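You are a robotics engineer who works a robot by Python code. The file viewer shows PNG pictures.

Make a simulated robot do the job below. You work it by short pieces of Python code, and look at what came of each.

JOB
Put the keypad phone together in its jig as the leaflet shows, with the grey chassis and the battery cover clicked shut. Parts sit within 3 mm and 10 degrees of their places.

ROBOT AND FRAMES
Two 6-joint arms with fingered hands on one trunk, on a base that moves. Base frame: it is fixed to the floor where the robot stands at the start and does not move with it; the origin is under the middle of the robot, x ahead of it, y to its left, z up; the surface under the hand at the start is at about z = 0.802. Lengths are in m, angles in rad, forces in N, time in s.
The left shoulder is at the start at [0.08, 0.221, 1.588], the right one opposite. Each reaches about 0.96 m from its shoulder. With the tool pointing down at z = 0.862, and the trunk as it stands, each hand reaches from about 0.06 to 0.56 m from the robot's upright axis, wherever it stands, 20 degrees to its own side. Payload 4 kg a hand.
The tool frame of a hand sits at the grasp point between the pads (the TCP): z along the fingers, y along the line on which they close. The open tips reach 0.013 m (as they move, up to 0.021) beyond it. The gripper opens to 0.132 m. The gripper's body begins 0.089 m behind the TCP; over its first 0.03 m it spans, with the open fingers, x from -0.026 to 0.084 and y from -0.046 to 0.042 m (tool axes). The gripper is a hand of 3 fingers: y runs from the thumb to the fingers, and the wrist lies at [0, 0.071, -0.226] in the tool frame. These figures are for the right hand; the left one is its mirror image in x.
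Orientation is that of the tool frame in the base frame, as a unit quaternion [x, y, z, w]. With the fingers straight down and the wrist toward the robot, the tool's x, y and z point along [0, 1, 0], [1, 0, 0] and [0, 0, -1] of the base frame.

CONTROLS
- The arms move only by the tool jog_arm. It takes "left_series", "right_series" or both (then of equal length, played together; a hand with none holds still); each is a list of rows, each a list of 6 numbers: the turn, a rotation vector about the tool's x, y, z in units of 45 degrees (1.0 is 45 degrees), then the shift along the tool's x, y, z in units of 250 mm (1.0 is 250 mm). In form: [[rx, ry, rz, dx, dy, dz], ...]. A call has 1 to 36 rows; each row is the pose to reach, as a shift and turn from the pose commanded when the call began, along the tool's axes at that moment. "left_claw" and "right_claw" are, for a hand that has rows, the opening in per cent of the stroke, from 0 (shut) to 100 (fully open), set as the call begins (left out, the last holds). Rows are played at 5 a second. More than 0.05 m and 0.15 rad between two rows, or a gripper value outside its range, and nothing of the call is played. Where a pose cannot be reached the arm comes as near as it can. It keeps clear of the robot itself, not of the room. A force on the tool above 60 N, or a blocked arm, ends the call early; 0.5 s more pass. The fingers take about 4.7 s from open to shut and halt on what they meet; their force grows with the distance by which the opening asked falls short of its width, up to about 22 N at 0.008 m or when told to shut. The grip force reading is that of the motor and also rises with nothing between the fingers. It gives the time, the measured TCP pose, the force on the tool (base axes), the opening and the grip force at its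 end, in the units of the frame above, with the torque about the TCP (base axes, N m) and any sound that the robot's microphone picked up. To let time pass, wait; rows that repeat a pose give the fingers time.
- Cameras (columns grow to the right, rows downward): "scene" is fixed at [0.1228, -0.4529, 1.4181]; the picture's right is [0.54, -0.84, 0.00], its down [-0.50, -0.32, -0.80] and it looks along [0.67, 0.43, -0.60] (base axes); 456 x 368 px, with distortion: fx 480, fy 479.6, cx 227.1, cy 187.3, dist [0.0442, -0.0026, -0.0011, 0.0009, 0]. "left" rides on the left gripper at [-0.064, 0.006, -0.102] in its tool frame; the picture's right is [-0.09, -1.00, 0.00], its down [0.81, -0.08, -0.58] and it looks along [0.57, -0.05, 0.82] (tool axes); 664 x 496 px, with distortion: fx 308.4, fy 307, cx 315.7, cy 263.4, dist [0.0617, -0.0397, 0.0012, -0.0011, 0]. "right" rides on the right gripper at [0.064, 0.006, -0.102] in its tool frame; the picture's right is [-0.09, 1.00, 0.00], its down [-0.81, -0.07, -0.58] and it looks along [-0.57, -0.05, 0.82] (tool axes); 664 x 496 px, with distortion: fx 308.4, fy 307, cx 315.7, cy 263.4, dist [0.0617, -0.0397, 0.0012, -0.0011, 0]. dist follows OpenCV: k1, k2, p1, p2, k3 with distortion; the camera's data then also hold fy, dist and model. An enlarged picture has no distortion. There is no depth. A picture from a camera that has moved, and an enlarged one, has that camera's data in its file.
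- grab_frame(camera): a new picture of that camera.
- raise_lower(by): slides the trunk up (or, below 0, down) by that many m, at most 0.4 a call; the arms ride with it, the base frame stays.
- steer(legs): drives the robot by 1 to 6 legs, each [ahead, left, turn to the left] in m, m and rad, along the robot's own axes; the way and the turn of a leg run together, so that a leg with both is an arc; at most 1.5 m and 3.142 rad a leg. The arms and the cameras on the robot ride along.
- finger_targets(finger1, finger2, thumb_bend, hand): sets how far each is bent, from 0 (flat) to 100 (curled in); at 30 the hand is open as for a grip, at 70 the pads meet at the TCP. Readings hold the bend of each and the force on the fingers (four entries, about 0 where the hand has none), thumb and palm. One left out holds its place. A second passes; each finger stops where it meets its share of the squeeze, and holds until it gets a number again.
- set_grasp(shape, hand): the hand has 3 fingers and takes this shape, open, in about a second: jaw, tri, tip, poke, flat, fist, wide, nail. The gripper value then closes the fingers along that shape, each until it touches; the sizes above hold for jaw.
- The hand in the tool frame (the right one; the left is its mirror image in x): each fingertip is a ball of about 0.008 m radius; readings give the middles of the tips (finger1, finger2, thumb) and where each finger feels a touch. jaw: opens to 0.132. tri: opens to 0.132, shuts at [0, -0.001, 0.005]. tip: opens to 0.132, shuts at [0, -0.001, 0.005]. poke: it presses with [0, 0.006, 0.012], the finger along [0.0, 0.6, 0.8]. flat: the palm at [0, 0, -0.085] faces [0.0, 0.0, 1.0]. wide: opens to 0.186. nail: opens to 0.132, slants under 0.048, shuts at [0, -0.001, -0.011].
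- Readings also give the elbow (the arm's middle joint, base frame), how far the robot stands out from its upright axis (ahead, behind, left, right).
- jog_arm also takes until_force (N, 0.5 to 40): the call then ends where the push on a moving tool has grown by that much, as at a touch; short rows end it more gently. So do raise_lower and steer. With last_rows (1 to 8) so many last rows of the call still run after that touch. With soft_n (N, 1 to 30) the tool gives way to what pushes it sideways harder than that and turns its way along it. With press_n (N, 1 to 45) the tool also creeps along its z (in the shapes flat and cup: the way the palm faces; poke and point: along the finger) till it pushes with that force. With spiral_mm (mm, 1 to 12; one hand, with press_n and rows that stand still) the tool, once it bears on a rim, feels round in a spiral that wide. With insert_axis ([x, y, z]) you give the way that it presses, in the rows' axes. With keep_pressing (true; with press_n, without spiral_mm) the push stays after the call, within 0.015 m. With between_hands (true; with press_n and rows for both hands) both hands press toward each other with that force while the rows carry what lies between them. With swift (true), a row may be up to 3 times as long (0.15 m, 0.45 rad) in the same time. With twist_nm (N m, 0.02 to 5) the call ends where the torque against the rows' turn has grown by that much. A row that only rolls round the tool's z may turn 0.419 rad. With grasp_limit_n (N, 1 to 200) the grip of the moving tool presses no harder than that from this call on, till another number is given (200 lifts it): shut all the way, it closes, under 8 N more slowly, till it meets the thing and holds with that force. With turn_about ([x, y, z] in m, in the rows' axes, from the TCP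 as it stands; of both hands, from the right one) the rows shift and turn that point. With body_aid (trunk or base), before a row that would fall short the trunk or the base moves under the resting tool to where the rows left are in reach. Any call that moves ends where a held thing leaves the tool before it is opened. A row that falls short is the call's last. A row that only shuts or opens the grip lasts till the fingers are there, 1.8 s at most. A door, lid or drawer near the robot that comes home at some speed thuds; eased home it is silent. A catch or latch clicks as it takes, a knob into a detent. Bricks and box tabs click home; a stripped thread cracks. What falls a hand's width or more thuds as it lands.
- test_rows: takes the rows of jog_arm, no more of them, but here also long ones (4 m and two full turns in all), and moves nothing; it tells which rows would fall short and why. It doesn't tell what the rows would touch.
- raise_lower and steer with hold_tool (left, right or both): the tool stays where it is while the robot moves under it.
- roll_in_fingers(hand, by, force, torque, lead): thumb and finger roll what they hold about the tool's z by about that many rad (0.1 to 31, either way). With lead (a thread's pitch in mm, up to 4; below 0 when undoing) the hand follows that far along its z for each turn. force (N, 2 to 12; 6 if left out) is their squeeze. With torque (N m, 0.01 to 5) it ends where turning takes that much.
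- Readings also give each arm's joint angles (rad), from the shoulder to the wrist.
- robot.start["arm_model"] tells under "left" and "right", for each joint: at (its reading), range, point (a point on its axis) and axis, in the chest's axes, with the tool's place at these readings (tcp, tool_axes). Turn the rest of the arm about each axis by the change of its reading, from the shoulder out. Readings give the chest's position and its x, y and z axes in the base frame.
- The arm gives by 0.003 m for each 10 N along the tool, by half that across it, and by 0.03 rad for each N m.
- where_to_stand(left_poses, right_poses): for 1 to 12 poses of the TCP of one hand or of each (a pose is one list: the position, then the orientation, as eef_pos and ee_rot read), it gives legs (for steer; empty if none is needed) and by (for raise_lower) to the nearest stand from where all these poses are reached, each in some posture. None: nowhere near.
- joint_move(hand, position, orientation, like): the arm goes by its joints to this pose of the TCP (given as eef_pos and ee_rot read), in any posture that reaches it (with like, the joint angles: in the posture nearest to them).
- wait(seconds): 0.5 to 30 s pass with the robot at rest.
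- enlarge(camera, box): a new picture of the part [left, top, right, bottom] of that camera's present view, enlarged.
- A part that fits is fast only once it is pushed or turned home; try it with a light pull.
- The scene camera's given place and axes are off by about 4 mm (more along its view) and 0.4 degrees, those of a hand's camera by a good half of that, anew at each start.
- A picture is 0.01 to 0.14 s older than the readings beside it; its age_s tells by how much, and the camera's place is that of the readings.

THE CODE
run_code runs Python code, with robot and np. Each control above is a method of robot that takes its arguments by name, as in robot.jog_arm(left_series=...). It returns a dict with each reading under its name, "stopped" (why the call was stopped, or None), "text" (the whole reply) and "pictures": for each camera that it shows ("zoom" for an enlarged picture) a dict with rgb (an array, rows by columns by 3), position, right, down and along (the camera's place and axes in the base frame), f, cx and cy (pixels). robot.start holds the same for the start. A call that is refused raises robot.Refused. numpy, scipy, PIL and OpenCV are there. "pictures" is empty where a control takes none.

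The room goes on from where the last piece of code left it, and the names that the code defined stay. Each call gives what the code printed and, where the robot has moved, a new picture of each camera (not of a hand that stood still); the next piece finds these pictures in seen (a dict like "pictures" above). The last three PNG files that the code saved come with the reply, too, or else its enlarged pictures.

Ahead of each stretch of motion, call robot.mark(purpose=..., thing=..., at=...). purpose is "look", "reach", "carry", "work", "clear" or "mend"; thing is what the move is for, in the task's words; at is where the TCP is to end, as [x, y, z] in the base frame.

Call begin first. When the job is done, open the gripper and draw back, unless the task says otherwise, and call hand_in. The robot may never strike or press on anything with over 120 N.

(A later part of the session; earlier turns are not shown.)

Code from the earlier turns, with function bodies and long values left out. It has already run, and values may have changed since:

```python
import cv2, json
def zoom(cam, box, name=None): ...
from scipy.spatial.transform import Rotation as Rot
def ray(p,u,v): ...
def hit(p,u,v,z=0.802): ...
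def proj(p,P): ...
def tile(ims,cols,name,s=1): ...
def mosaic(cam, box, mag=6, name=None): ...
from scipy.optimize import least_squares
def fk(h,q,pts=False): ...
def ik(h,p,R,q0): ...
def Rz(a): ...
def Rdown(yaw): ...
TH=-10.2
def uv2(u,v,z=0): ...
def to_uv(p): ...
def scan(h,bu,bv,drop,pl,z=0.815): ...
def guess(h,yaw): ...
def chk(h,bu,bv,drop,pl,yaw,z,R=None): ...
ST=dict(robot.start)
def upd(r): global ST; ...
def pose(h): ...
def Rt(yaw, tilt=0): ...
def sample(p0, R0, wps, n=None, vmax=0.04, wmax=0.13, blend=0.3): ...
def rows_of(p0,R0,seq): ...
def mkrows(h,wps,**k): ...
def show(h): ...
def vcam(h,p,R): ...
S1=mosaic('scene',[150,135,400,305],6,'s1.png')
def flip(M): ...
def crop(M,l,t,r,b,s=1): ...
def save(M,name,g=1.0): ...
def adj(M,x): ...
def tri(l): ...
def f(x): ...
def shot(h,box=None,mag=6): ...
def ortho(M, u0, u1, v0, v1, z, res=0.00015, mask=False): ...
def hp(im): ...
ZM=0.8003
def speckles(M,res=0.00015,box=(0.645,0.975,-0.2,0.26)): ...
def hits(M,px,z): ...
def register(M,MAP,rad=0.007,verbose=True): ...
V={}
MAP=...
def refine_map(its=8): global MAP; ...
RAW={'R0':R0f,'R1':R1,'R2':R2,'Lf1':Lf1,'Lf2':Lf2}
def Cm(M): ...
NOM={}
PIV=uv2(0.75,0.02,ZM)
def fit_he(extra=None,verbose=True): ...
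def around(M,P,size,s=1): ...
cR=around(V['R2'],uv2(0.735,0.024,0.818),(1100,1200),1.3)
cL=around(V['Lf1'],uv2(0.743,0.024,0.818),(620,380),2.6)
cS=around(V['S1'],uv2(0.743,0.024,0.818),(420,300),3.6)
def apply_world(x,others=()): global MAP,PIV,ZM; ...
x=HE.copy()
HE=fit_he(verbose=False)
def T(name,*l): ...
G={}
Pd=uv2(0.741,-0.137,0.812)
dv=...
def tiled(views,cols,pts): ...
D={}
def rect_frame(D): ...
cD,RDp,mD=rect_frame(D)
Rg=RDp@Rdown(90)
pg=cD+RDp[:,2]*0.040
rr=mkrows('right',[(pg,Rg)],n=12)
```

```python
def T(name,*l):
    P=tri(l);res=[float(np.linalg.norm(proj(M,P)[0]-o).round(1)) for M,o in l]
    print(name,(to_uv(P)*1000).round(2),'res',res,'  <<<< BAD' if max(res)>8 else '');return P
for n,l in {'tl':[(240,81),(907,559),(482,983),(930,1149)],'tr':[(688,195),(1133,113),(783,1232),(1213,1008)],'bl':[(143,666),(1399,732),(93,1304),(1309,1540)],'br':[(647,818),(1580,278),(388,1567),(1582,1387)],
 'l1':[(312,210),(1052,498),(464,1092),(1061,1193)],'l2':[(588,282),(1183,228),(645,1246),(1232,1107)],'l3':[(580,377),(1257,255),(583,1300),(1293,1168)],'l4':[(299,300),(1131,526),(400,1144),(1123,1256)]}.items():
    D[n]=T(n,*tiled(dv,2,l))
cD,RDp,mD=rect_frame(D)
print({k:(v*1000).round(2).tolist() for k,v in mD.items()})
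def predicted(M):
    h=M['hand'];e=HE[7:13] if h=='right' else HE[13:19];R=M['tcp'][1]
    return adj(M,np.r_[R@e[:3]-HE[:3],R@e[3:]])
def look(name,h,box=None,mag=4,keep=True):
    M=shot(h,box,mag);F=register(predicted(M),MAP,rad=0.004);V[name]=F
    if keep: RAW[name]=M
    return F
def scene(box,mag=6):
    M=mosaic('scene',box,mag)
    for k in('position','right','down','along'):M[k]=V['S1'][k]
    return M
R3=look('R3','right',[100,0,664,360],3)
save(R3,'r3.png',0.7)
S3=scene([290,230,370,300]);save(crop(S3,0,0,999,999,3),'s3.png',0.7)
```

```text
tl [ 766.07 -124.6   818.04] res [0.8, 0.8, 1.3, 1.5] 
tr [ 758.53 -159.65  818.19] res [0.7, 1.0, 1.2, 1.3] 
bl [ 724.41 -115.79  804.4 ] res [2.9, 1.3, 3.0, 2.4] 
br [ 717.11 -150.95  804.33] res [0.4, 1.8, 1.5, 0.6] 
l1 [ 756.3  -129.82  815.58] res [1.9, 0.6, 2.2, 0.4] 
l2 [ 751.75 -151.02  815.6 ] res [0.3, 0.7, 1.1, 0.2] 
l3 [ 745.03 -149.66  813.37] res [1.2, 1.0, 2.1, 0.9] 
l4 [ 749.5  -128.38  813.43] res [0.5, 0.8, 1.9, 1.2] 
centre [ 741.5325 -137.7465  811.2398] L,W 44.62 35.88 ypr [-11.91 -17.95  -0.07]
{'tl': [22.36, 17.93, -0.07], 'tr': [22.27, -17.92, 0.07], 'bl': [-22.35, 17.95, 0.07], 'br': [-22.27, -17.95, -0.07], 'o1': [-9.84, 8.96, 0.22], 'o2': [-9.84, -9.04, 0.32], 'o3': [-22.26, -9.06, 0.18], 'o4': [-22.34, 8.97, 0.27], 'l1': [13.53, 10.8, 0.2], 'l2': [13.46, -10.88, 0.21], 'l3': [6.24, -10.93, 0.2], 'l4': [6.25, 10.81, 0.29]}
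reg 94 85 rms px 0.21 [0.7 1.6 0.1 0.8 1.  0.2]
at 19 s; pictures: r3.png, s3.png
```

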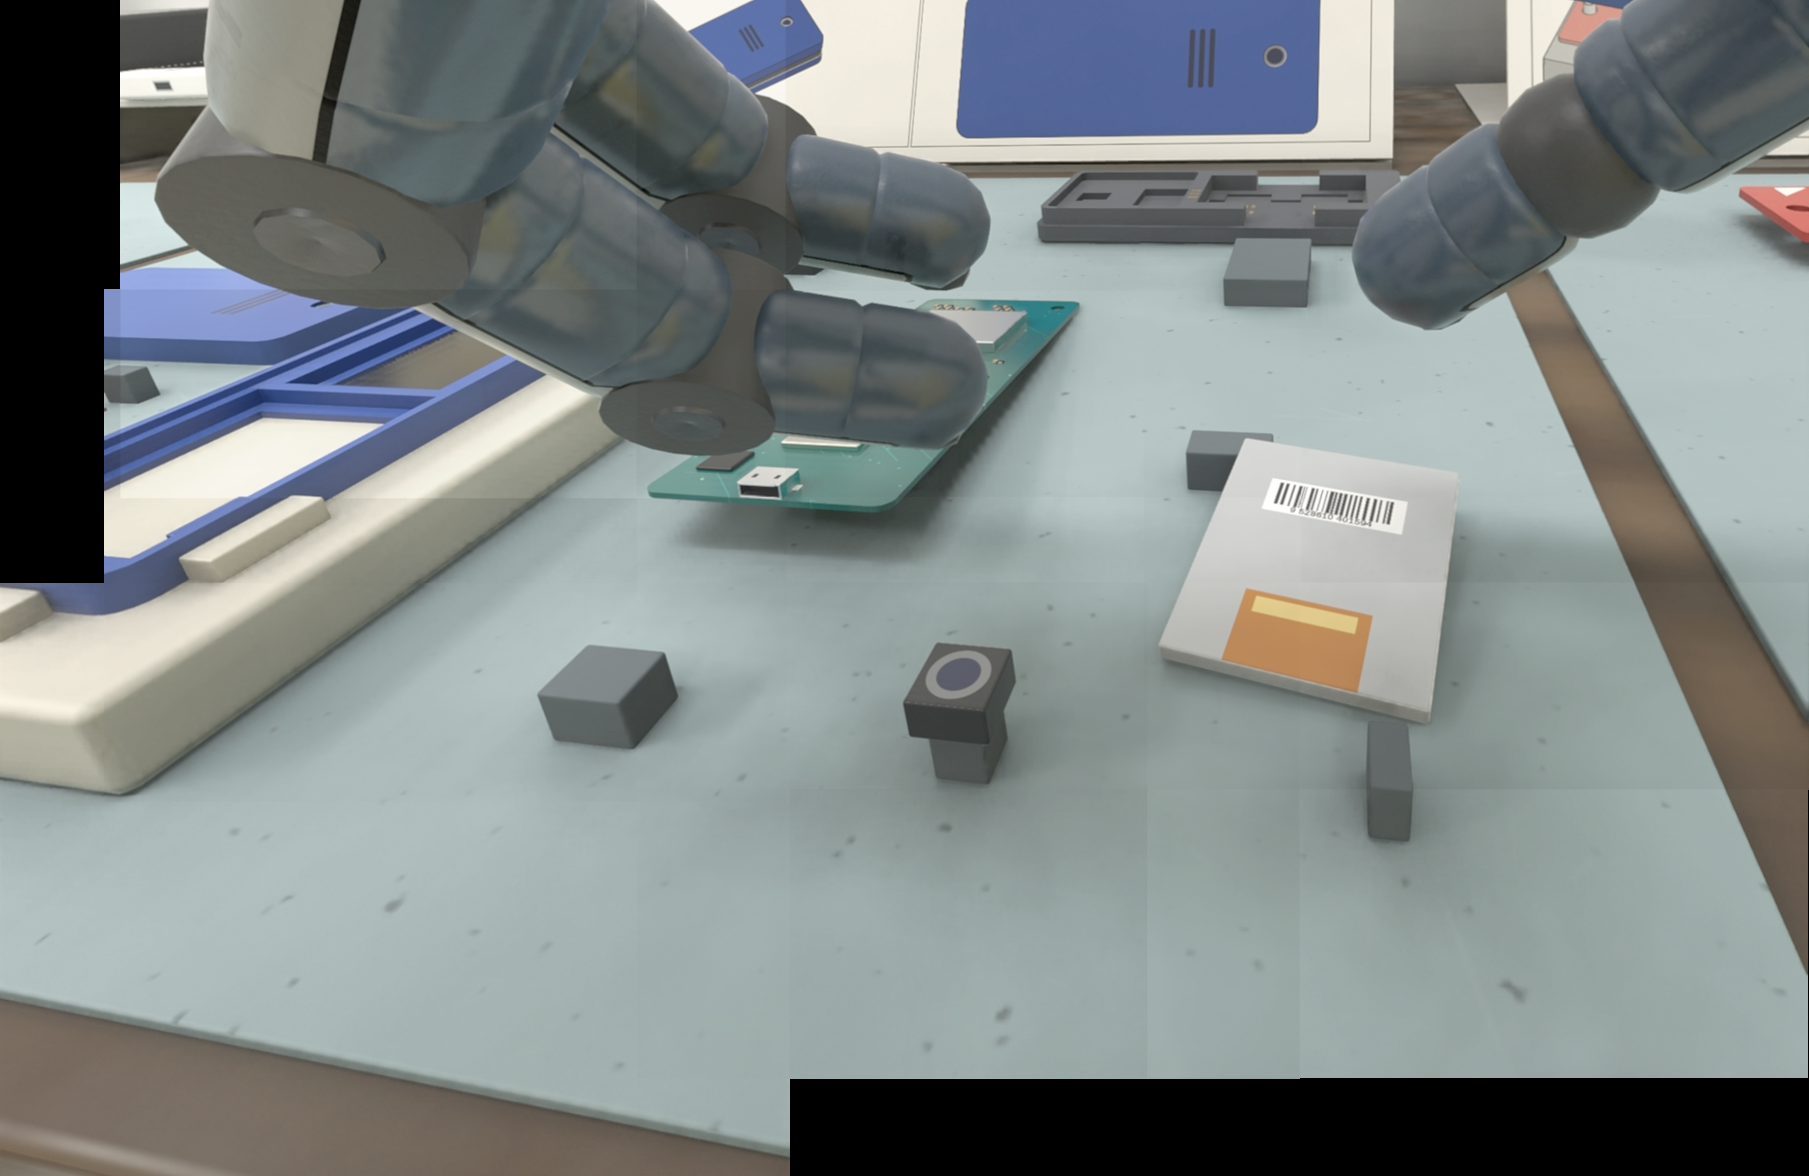

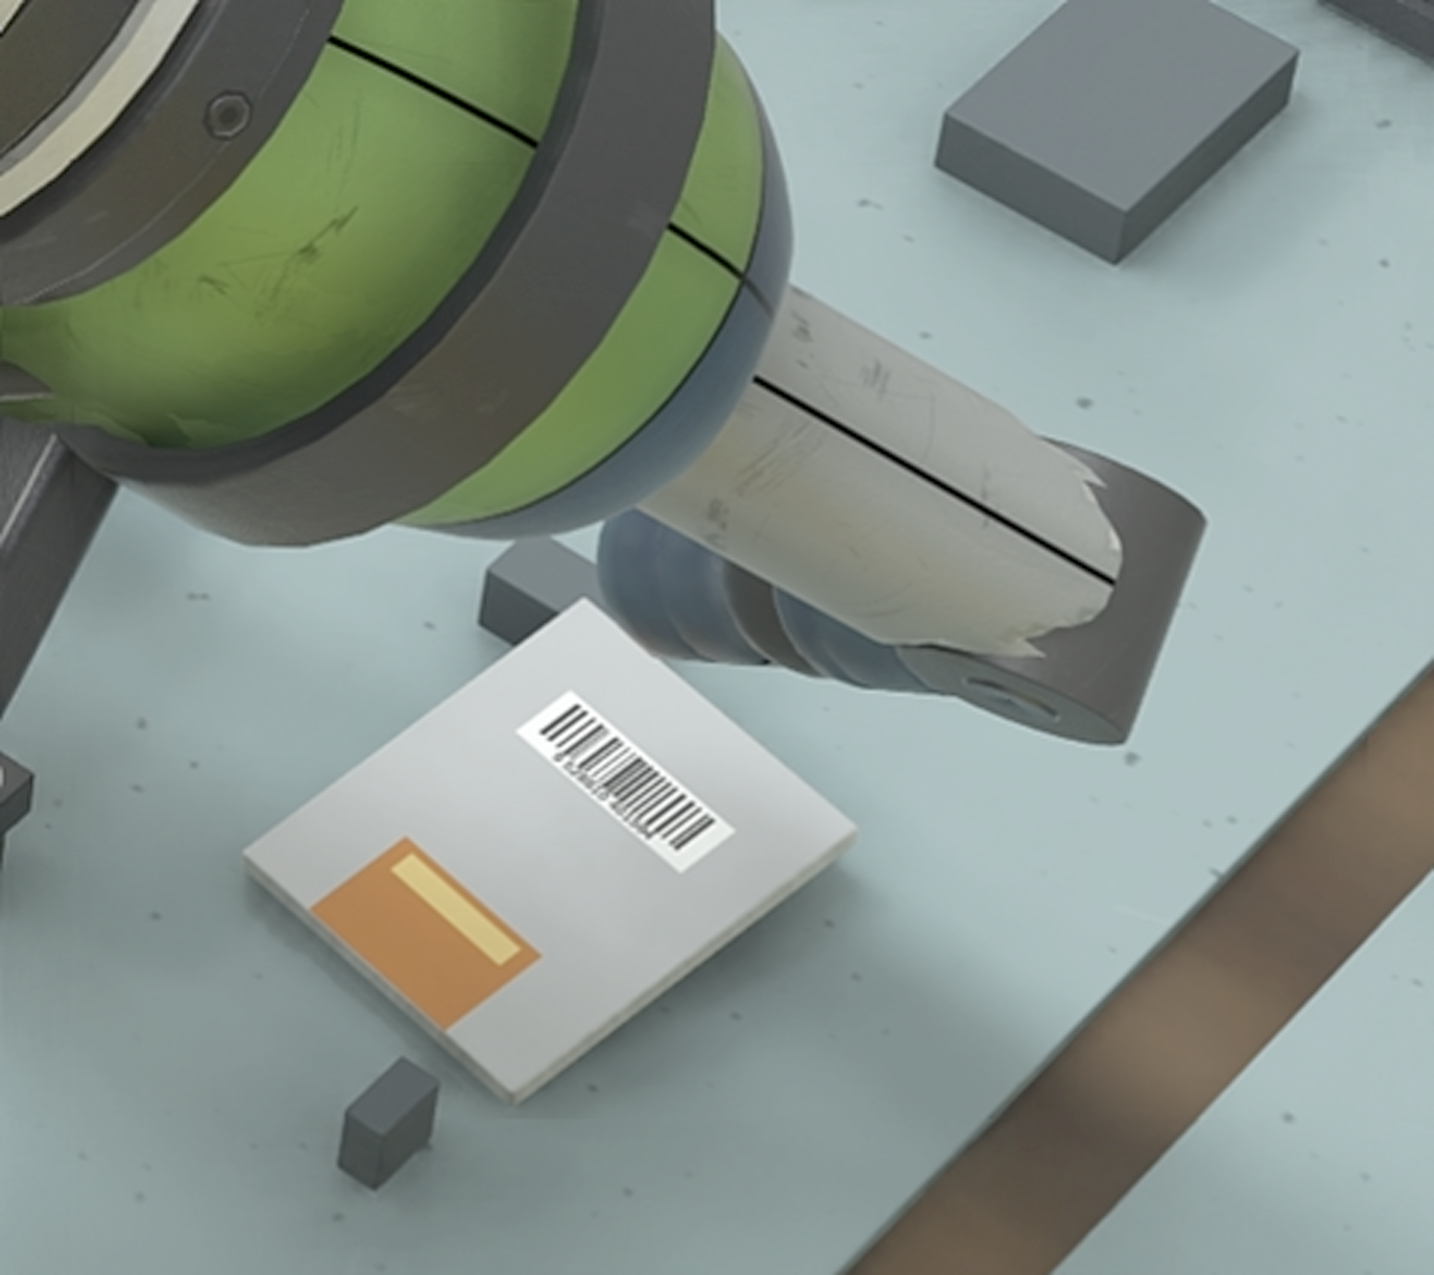

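```python
HE=fit_he()
def intool(M,p,R):
    F=dict(M);F['position']=R.T@(M['position']-p)
    for k in('right','down','along'):F[k]=R.T@M[k]
    return F
def tcp_of(F):
    h=F['hand'];e=HE[7:13] if h=='right' else HE[13:19]
    Ct=Rot.from_rotvec(e[3:]).as_matrix()@NOM[h][1];R=Cm(F)@Ct.T
    return F['position']-R@(NOM[h][0]+e[:3]),R
def draw(M,pts,col=(255,0,0),r=None,line=False):
    F=dict(M);F['rgb']=M['rgb'].copy();px=proj(M,np.array(pts))
    if line: cv2.polylines(F['rgb'],[(px*16).round().astype(np.int32)],True,col,1,cv2.LINE_AA,4);return F
    for P,q in zip(pts,px):
        c=tuple(int(round(a*16)) for a in q);cv2.circle(F['rgb'],c,32,col,-1,cv2.LINE_AA,4)
        if r:
            d=np.array(P)-M['position'];d/=np.linalg.norm(d);a=np.cross(d,[.3,.5,.8]);a/=np.linalg.norm(a);b=np.cross(d,a)
            cv2.polylines(F['rgb'],[(proj(M,[P+r*(a*np.cos(t)+b*np.sin(t)) for t in np.linspace(0,6.283,50)])*16).astype(np.int32)],True,col,1,cv2.LINE_AA,4)
    return F
th=np.array([-0.0001,-0.0745,0.004]);f1=np.array([0.0123,0.0739,0.0054]);f2=np.array([-0.0117,0.0739,0.0049])
a=around(intool(V['S0'],*tcp_of(V['R0'])),th+[0,0,-0.008],(200,200),4);b=around(intool(V['S1'],*tcp_of(V['R1'])),th+[0,0,-0.008],(200,200),4)
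c=around(intool(V['S1'],*tcp_of(V['R1'])),f1,(200,200),4)
Lf3=shot('left',[100,380,230,496])
nv=[draw(a,[th],r=0.008),draw(b,[th],r=0.008),draw(c,[f1,f2],r=0.008),Lf3]
tile([v['rgb'] for v in nv],2,'n.png')
Z=shot('right',[190,195,470,325],6)
for k in('position','right','down','along'):Z[k]=R3[k]
Zt=intool(Z,*tcp_of(R3));save(draw(Zt,np.array(ST['right_fingertips']),r=0.008),'z.png',0.7)
```

```text
world [ 0.4 -0.4 -0.3  0.   0.  -0.9  0.9] 
R [ 3.4  1.4 -2.5  1.3 -0.8  0.5] 
L [ 0.3  2.8 -0.2  0.6 -0.2  1.9] 
sd [0.5 0.6 0.5 0.3 0.3 1.9 2.4 0.4 0.4 0.8 0.9 0.8 1.8 1.3 1.2 0.8 1.1 1.1 2. ]
[[-0.3 -1.3  0.3 -0.5  0.1  0.1]
 [ 0.1  0.1  0.8  0.2 -0.5 -0.3]
 [ 0.1 -1.2  0.7 -0.3  0.6  0.4]
 [-0.8 -0.8 -0.8 -0.7 -1.4 -0.3]
 [ 0.9  1.7 -0.6 -0.3  0.5 -0. ]
 [-1.1 -1.7  0.6  0.4 -0.6 -0.2]
 [ 0.9  2.  -0.2  0.3  0.5  0. ]]
at 19 s; pictures: n.png, z.png
```

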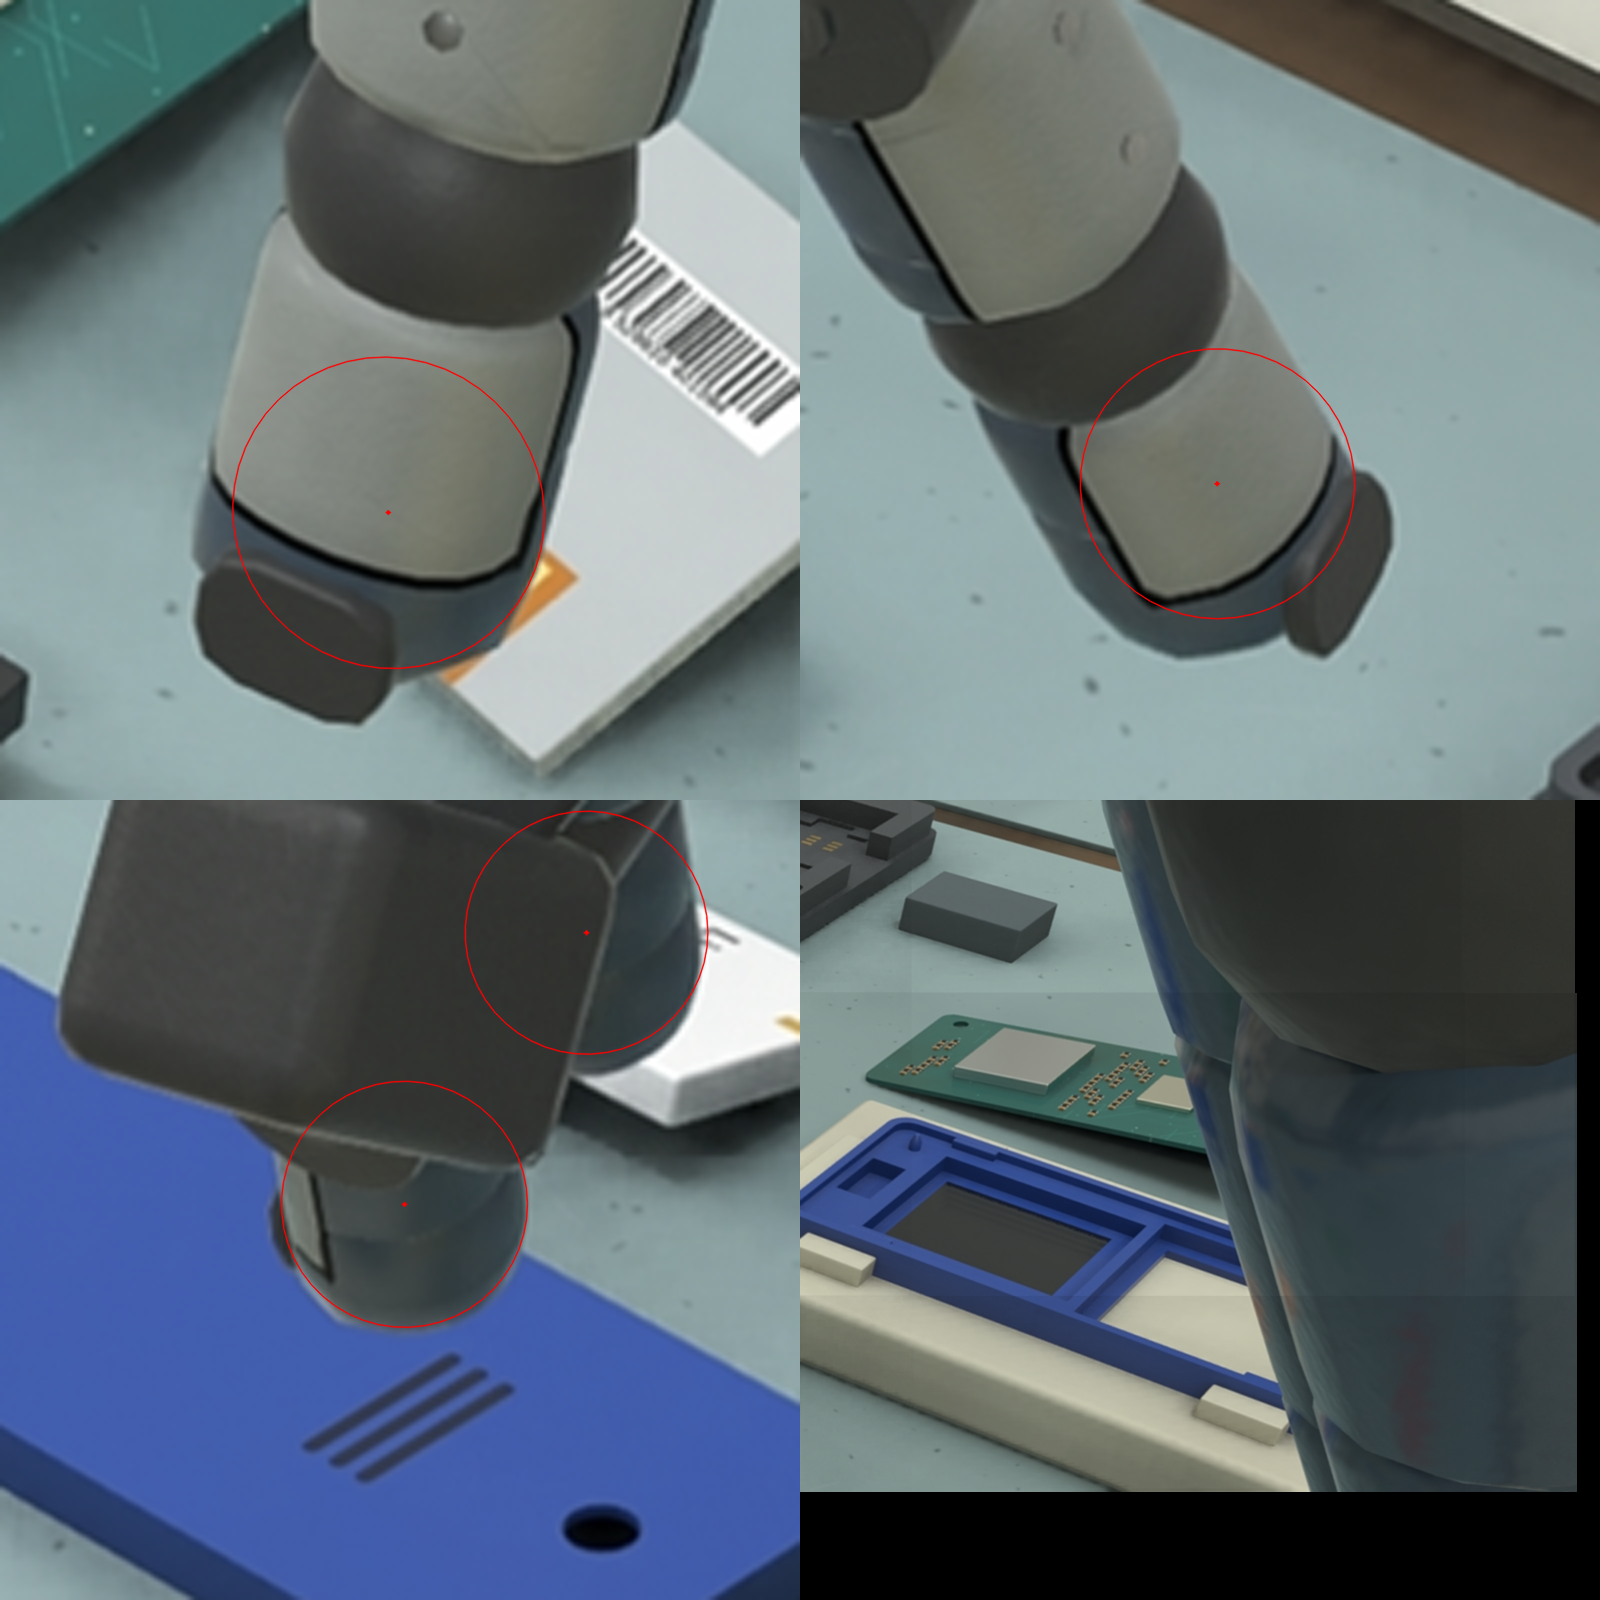

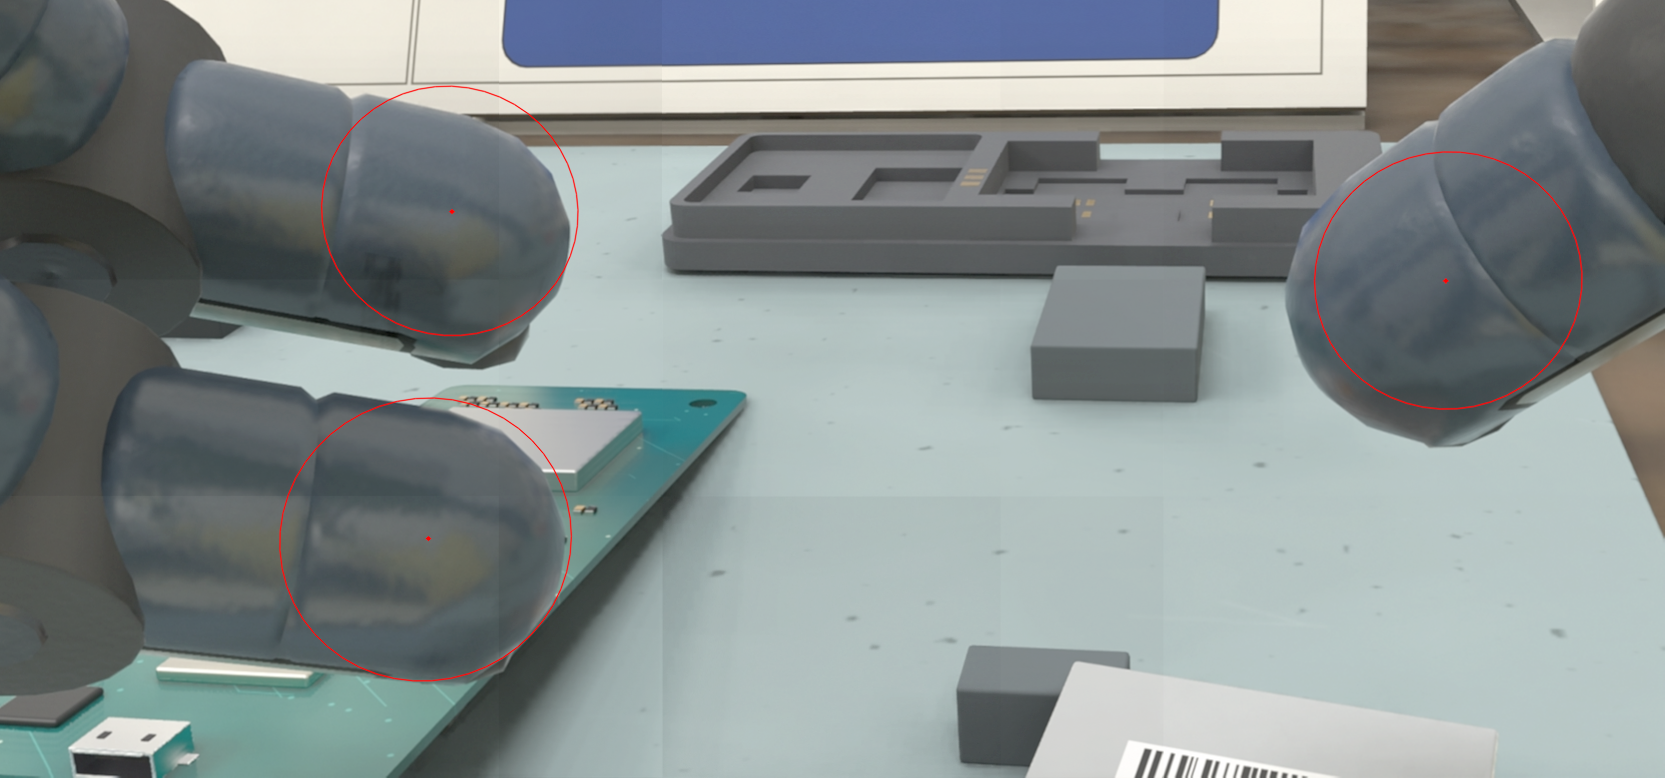

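```python
for n,l in {'nail centre':[(290,645),(1352,568)],'nail tip mid':[(275,695),(1360,608)],'nail root mid':[(298,590),(1340,528)]}.items():
    ll=tiled(nv,2,l);P=tri(ll);print(n,((P-th)*1000).round(1),[np.linalg.norm(proj(M,P)[0]-o).round(1) for M,o in ll])
def go(h,wps,claw=None,base=None,n=None,vmax=0.04,wmax=0.13,hold=0,**k):
    p0,R0=pose(h) if base is None else base
    rows=rows_of(p0,R0,sample(p0,R0,wps,n=n,vmax=vmax,wmax=wmax));rows+=[rows[-1]]*hold
    a={h+'_series':rows}
    if claw is not None: a[h+'_claw']=100*claw/0.132
    r=upd(robot.jog_arm(**a,**k));show(h);extra(r,h);return r
KEYS=set(ST.keys())
def extra(r,h):
    print('  tips',r[h+'_fingertips'],'bend',r[h+'_bend'],'q',r[h+'_joint angles'])
    for l in r['text'].split('\n'):
        if l.split(':')[0] not in robot.start and 'joints allow' not in l: print('  !',l)
Rg=RDp@Rdown(90);cg=cD+RDp[:,0]*0.002
robot.mark(purpose='reach',thing='display',at=(cg+RDp[:,2]*0.010).tolist())
upd(robot.set_grasp(shape='jaw',hand='right'))
go('right',[(cg+RDp[:,2]*0.028,Rg)],claw=0.046,n=14)
```

```text
nail centre [ 1.1 -8.9  2.7] [np.float64(0.9), np.float64(0.8)]
nail tip mid [ 1.4 -9.2  6.2] [np.float64(0.0), np.float64(0.0)]
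nail root mid [ 1.2 -8.5 -1.1] [np.float64(0.4), np.float64(0.3)]
right t 23.3 uvz [ 0.7358 -0.1361  0.8374] yaw 78.00 zaxis [ 0.3051 -0.066  -0.95  ] F [-1.1, 0.8, -0.4] T [-0.03, 0.0, 0.02] w 0.046 gf 0.0 [0.0, 0.1, 0.2, 0.0, 0.1, 0.0] stopped None
  tips [[0.0124, 0.0308, 0.0053], [-0.0124, 0.031, 0.0049], [-0.0006, -0.0321, 0.0043]] bend [56.0, 56.0, 56.0] q [-0.435, -0.106, 0.0, 1.496, -0.714, -1.644, -0.749]
at 23 s; pictures: scene, right
```

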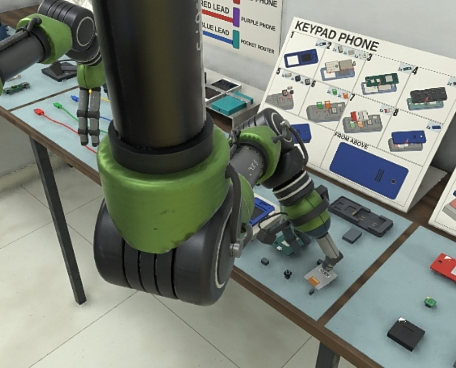

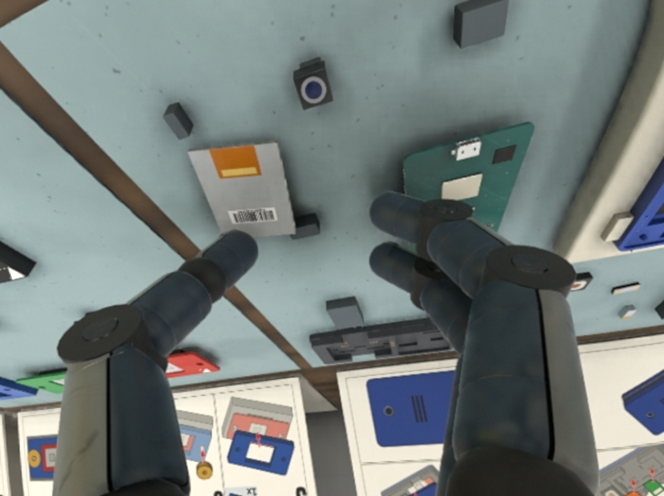

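```python
R4=look('R4','right',[60,0,664,380],3)
def rep(F):
    p,R=tcp_of(F);Ru=Rz(-TH)@R;print('seen tcp',(to_uv(p)*1000).round(2),'yaw %.2f'%np.degrees(np.arctan2(Ru[1,1],Ru[0,1])),'zaxis',Ru[:,2].round(4),'minus reading',(to_uv(p-F['tcp'][0])*1000).round(2));return p,R
p,R=rep(R4)
R4t=intool(R4,p,R);save(draw(R4t,np.array(ST['right_fingertips']),r=0.008),'r4.png',0.7)
Pp=uv2(0.775,-0.073,0.808)
pv=[around(V['R2'],Pp-uv2(0.01,0,0),(520,780),1.5),around(V['S1'],Pp,(360,300),2.6)]
tile([d['rgb'] for d in pv],2,'p.png')
S4=scene([260,210,350,300]);save(crop(S4,0,0,999,999,2.5),'s4.png',0.7)
```

```text
reg 106 95 rms px 0.22 [ 0.3 -0.7  0.1 -1.1  0.4  0.6]
seen tcp [ 734.66 -136.26  838.02] yaw 78.11 zaxis [ 0.3034 -0.0655 -0.9506] minus reading [-1.18 -0.12  0.62]
at 23 s; pictures: r4.png, p.png, s4.png
```

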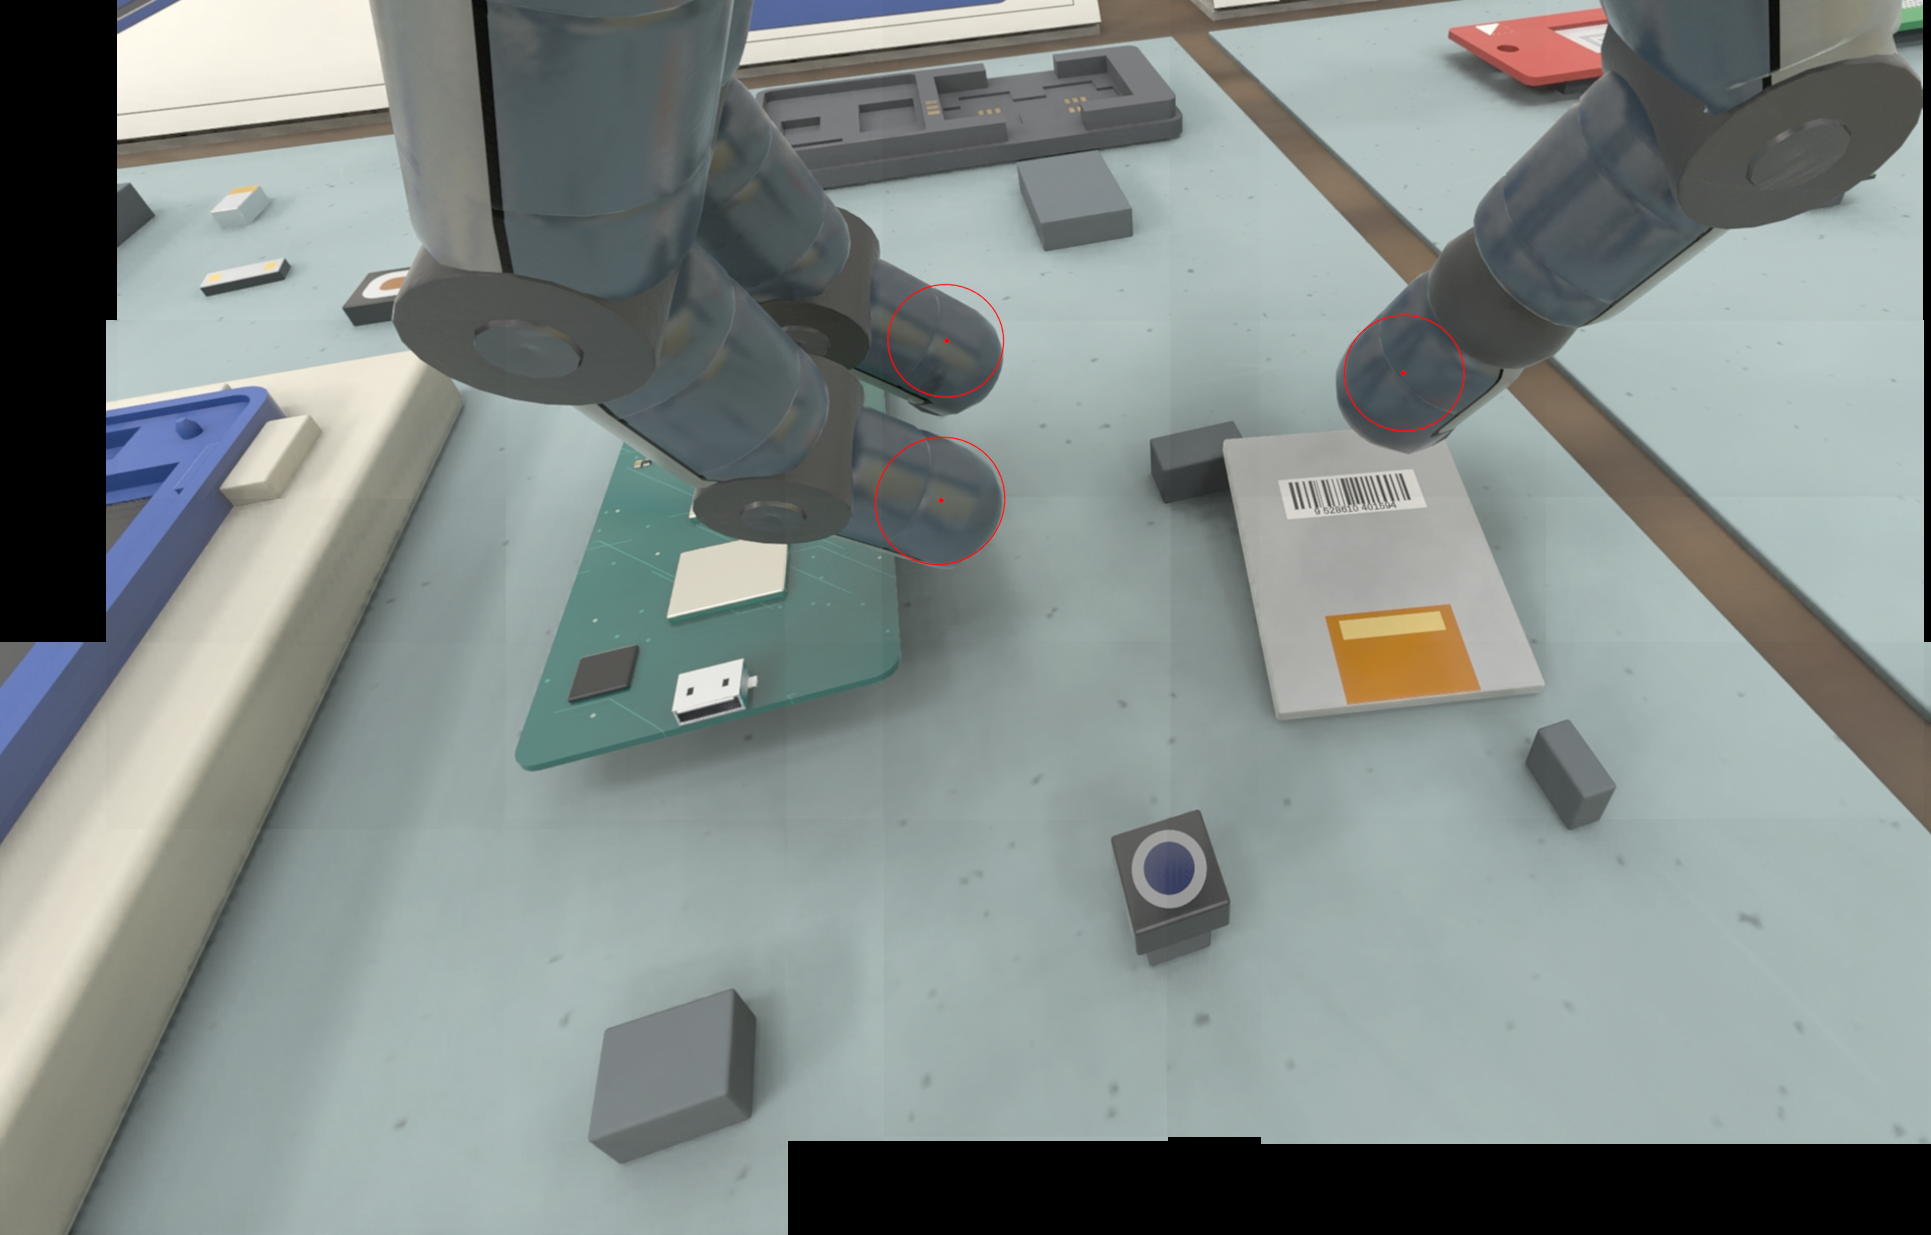

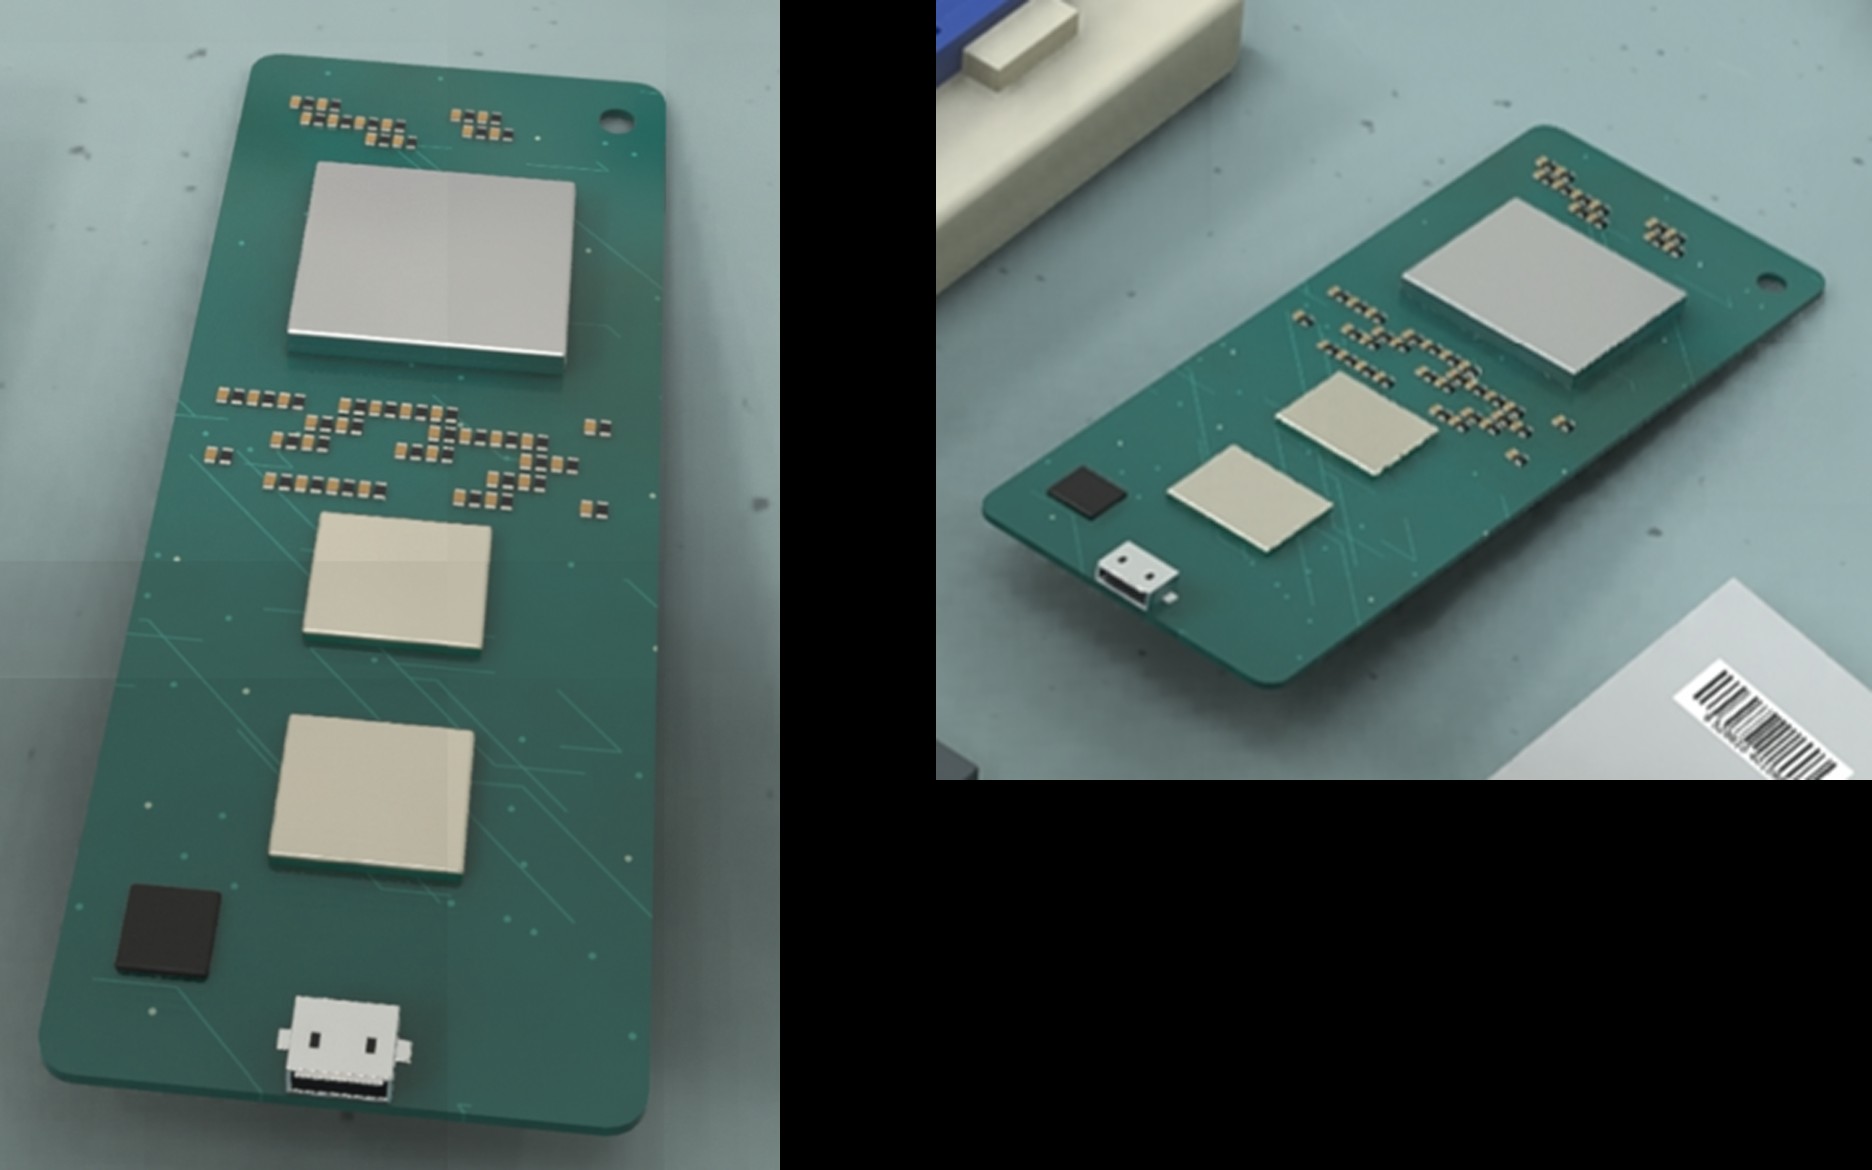

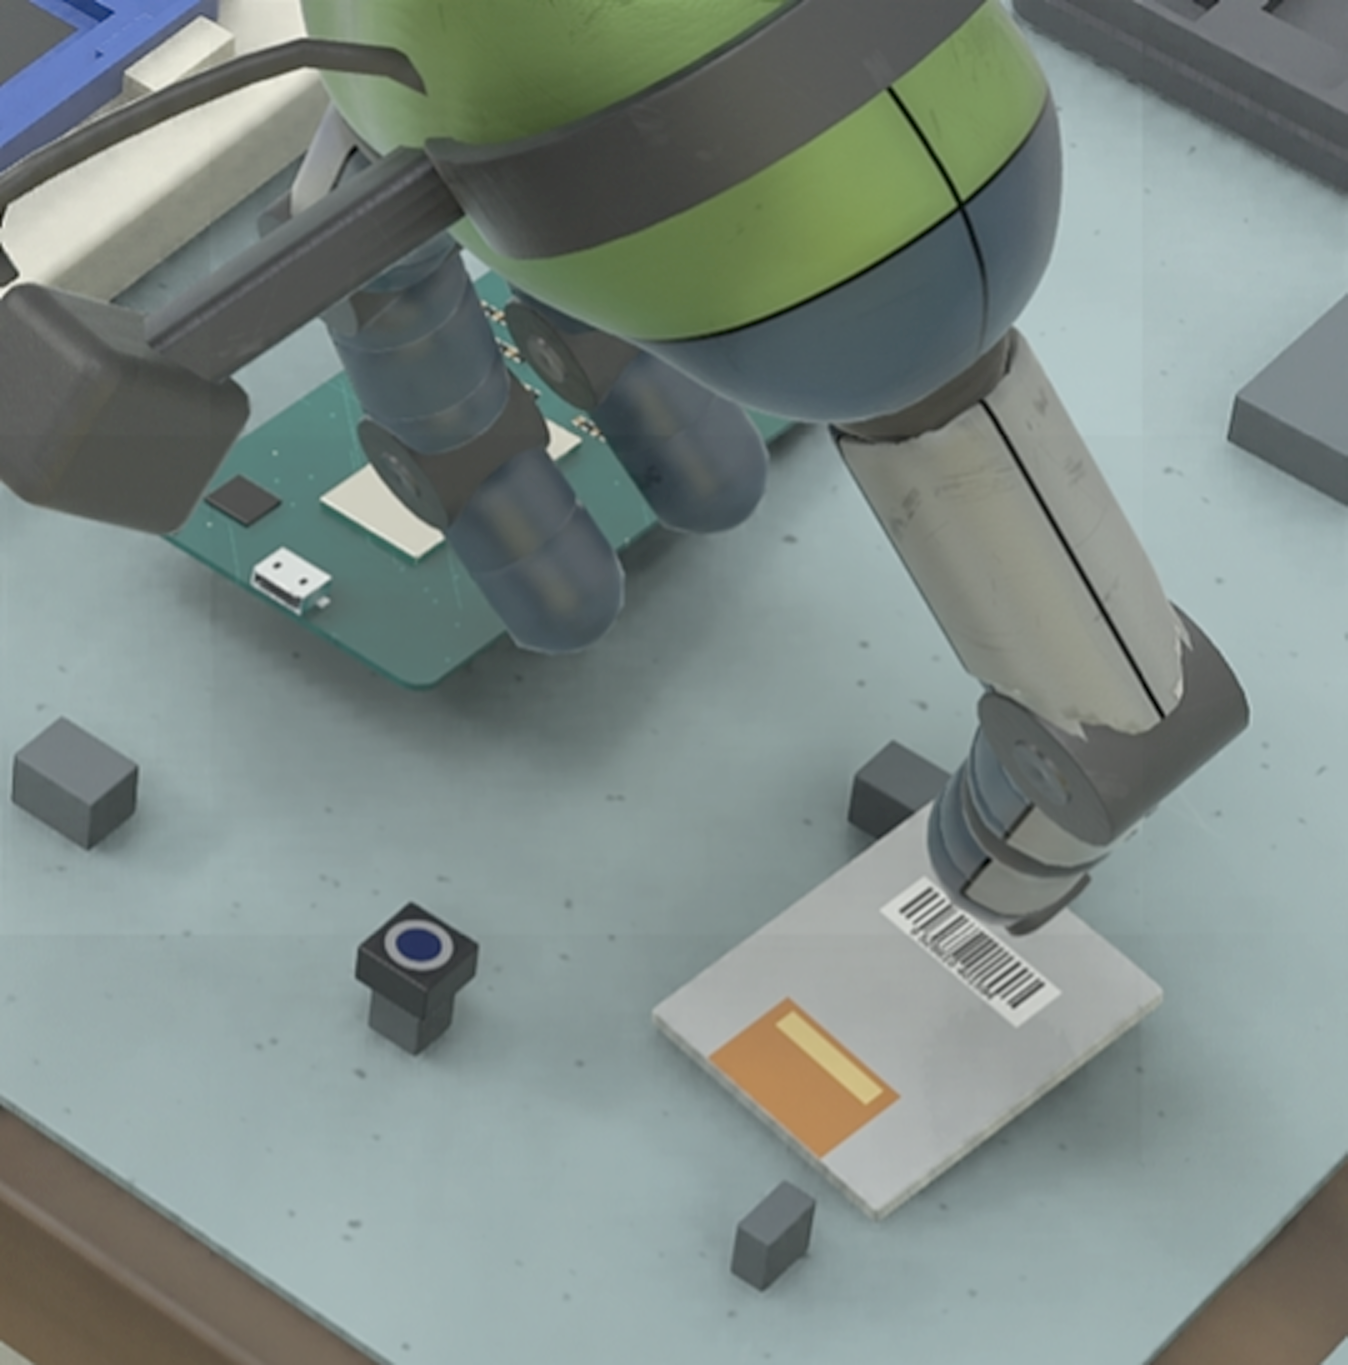

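```python
S4c=crop(S4,0,0,999,999,2.5)
def TT(name,pR,*l):
    P=tri(l);res=[float(np.linalg.norm(proj(M,P)[0]-o).round(1)) for M,o in l];Q=pR[1].T@(P-pR[0])
    print(name,'tool',(Q*1000).round(2),res);return Q
pR=tcp_of(R4)
TT('f1 dip',pR,(R4,(773,517)),(S4c,(398,482)));TT('f2 dip',pR,(R4,(803,343)),(S4c,(544,357)));TT('th pip',pR,(R4,(1800,157)),(S4c,(1041,771)))
TT('f1 ball',pR,(R4,(942,503)),(S4c,(562,588)));TT('f2 ball',pR,(R4,(947,354)),(S4c,(705,470)))
T('blk a',(R4,(1150,438)),(S4c,(893,742)));T('blk b',(R4,(1166,468)),(S4c,(852,778)))
B={}
for n,l in {'s1':[(317,161),(1515,197)],'s2':[(576,182),(1687,295)],'s3':[(565,356),(1574,374)],'s4':[(287,331),(1402,276)],
'a1':[(321,512),(1340,371)],'a2':[(492,526),(1439,430)],'a3':[(483,650),(1376,477)],'a4':[(303,633),(1275,416)],
'b1':[(290,714),(1233,444)],'b2':[(474,731),(1333,505)],'b3':[(464,875),(1268,552)],'b4':[(269,855),(1167,491)],
'v1':[(152,1011),(1052,517)],'v2':[(148,805),(1120,443)],'v3':[(628,858),(1371,599)],'v4':[(177,559),(1233,352)],'v5':[(652,495),(1564,472)],'v6':[(537,138),(1700,264)],'v7':[(246,691),(1219,427)],'hole':[(617,121),(1771,282)],
'u1':[(315,1040),(1122,560)],'u2':[(371,1045),(1149,576)]}.items():
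    B[n]=T(n,*tiled(pv,2,l))
Q=np.array([B['v%d'%i] for i in range(1,8)]+[B['hole']]);c=Q.mean(0);nB=np.linalg.svd(Q-c)[2][2];nB*=np.sign(nB[2]);print('normal',to_uv(nB),((Q-c)@nB*1000).round(2))
def onplane(M,uv,c,n):
    o,d=ray(M,*uv);return o+d*((c-o)@n)/(d@n)
def isect(a,b,c,d):
    h=np.cross(np.cross([*a,1],[*b,1]),np.cross([*c,1],[*d,1]));return h[:2]/h[2]
eL=((249,72),(40,1030));eR=((666,110),(649,1085));eT=((285,54),(630,83));eB=((80,1074),(600,1126))
for n,e in {'tl':eL+eT,'tr':eR+eT,'bl':eL+eB,'br':eR+eB}.items(): B[n]=onplane(pv[0],isect(*e),c,nB);print(n,to_uv(B[n])*1000)
cB,RB,mB=rect_frame(B);print('hole',mB['hole']*1000)
```

```text
f1 dip tool [ 21.25  44.93 -10.85] [2.6, 2.4]
f2 dip tool [ -1.49  44.69 -11.71] [2.0, 2.0]
th pip tool [ 11.36 -54.28 -45.1 ] [1.3, 1.1]
f1 ball tool [11.86 31.04  7.33] [0.1, 0.1]
f2 ball tool [-10.83  30.93   6.5 ] [2.2, 2.7]
blk a [ 754.07 -137.98  809.7 ] res [1.1, 1.6] 
blk b [ 745.41 -138.15  810.49] res [2.2, 3.0] 
s1 [813.51 -61.14 807.43] res [0.1, 0.1] 
s2 [813.13 -87.09 807.55] res [1.2, 1.0] 
s3 [789.45 -86.82 810.06] res [0.2, 0.2] 
s4 [790.17 -60.96 809.49] res [0.5, 0.4] 
a1 [770.1  -66.42 810.59] res [1.0, 0.7] 
a2 [769.91 -81.23 810.69] res [0.3, 0.2] 
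a3 [757.17 -81.26 811.77] res [0.9, 0.6] 
a4 [757.22 -66.36 811.96] res [1.1, 0.7] 
b1 [749.17 -66.25 812.89] res [0.7, 0.5] 
b2 [749.12 -81.   812.71] res [0.2, 0.1] 
b3 [736.26 -81.08 814.16] res [1.4, 0.8] 
b4 [736.56 -66.16 813.96] res [0.7, 0.4] 
v1 [723.8  -59.25 814.16] res [0.2, 0.1] 
v2 [740.64 -56.16 812.43] res [0.2, 0.1] 
v3 [739.66 -93.53 812.56] res [0.7, 0.4] 
v4 [764.58 -54.68 810.03] res [0.5, 0.4] 
v5 [776.04 -95.13 808.63] res [0.0, 0.0] 
v6 [822.41 -82.96 803.88] res [0.3, 0.3] 
v7 [751.83 -62.31 811.32] res [0.1, 0.1] 
hole [825.77 -91.15 803.76] res [0.2, 0.1] 
u1 [721.23 -71.38 817.1 ] res [0.2, 0.1] 
u2 [721.13 -75.37 817.28] res [0.2, 0.1] 
normal [ 0.1024 -0.0016  0.9947] [-0.02 -0.03  0.07  0.04 -0.11 -0.11  0.03  0.13]
tl [832.6113 -52.1996 802.9882]
tr [832.1487 -96.283  802.9647]
bl [718.6285 -51.4939 814.7271]
br [718.2369 -95.2334 814.6968]
centre [775.4064 -73.8025 808.8442] L,W 114.55 43.91 ypr [-0.5   5.88  0.04]
hole [ 50.7686 -16.9047   0.1318]
at 23 s; pictures: none, as the robot has not moved
```

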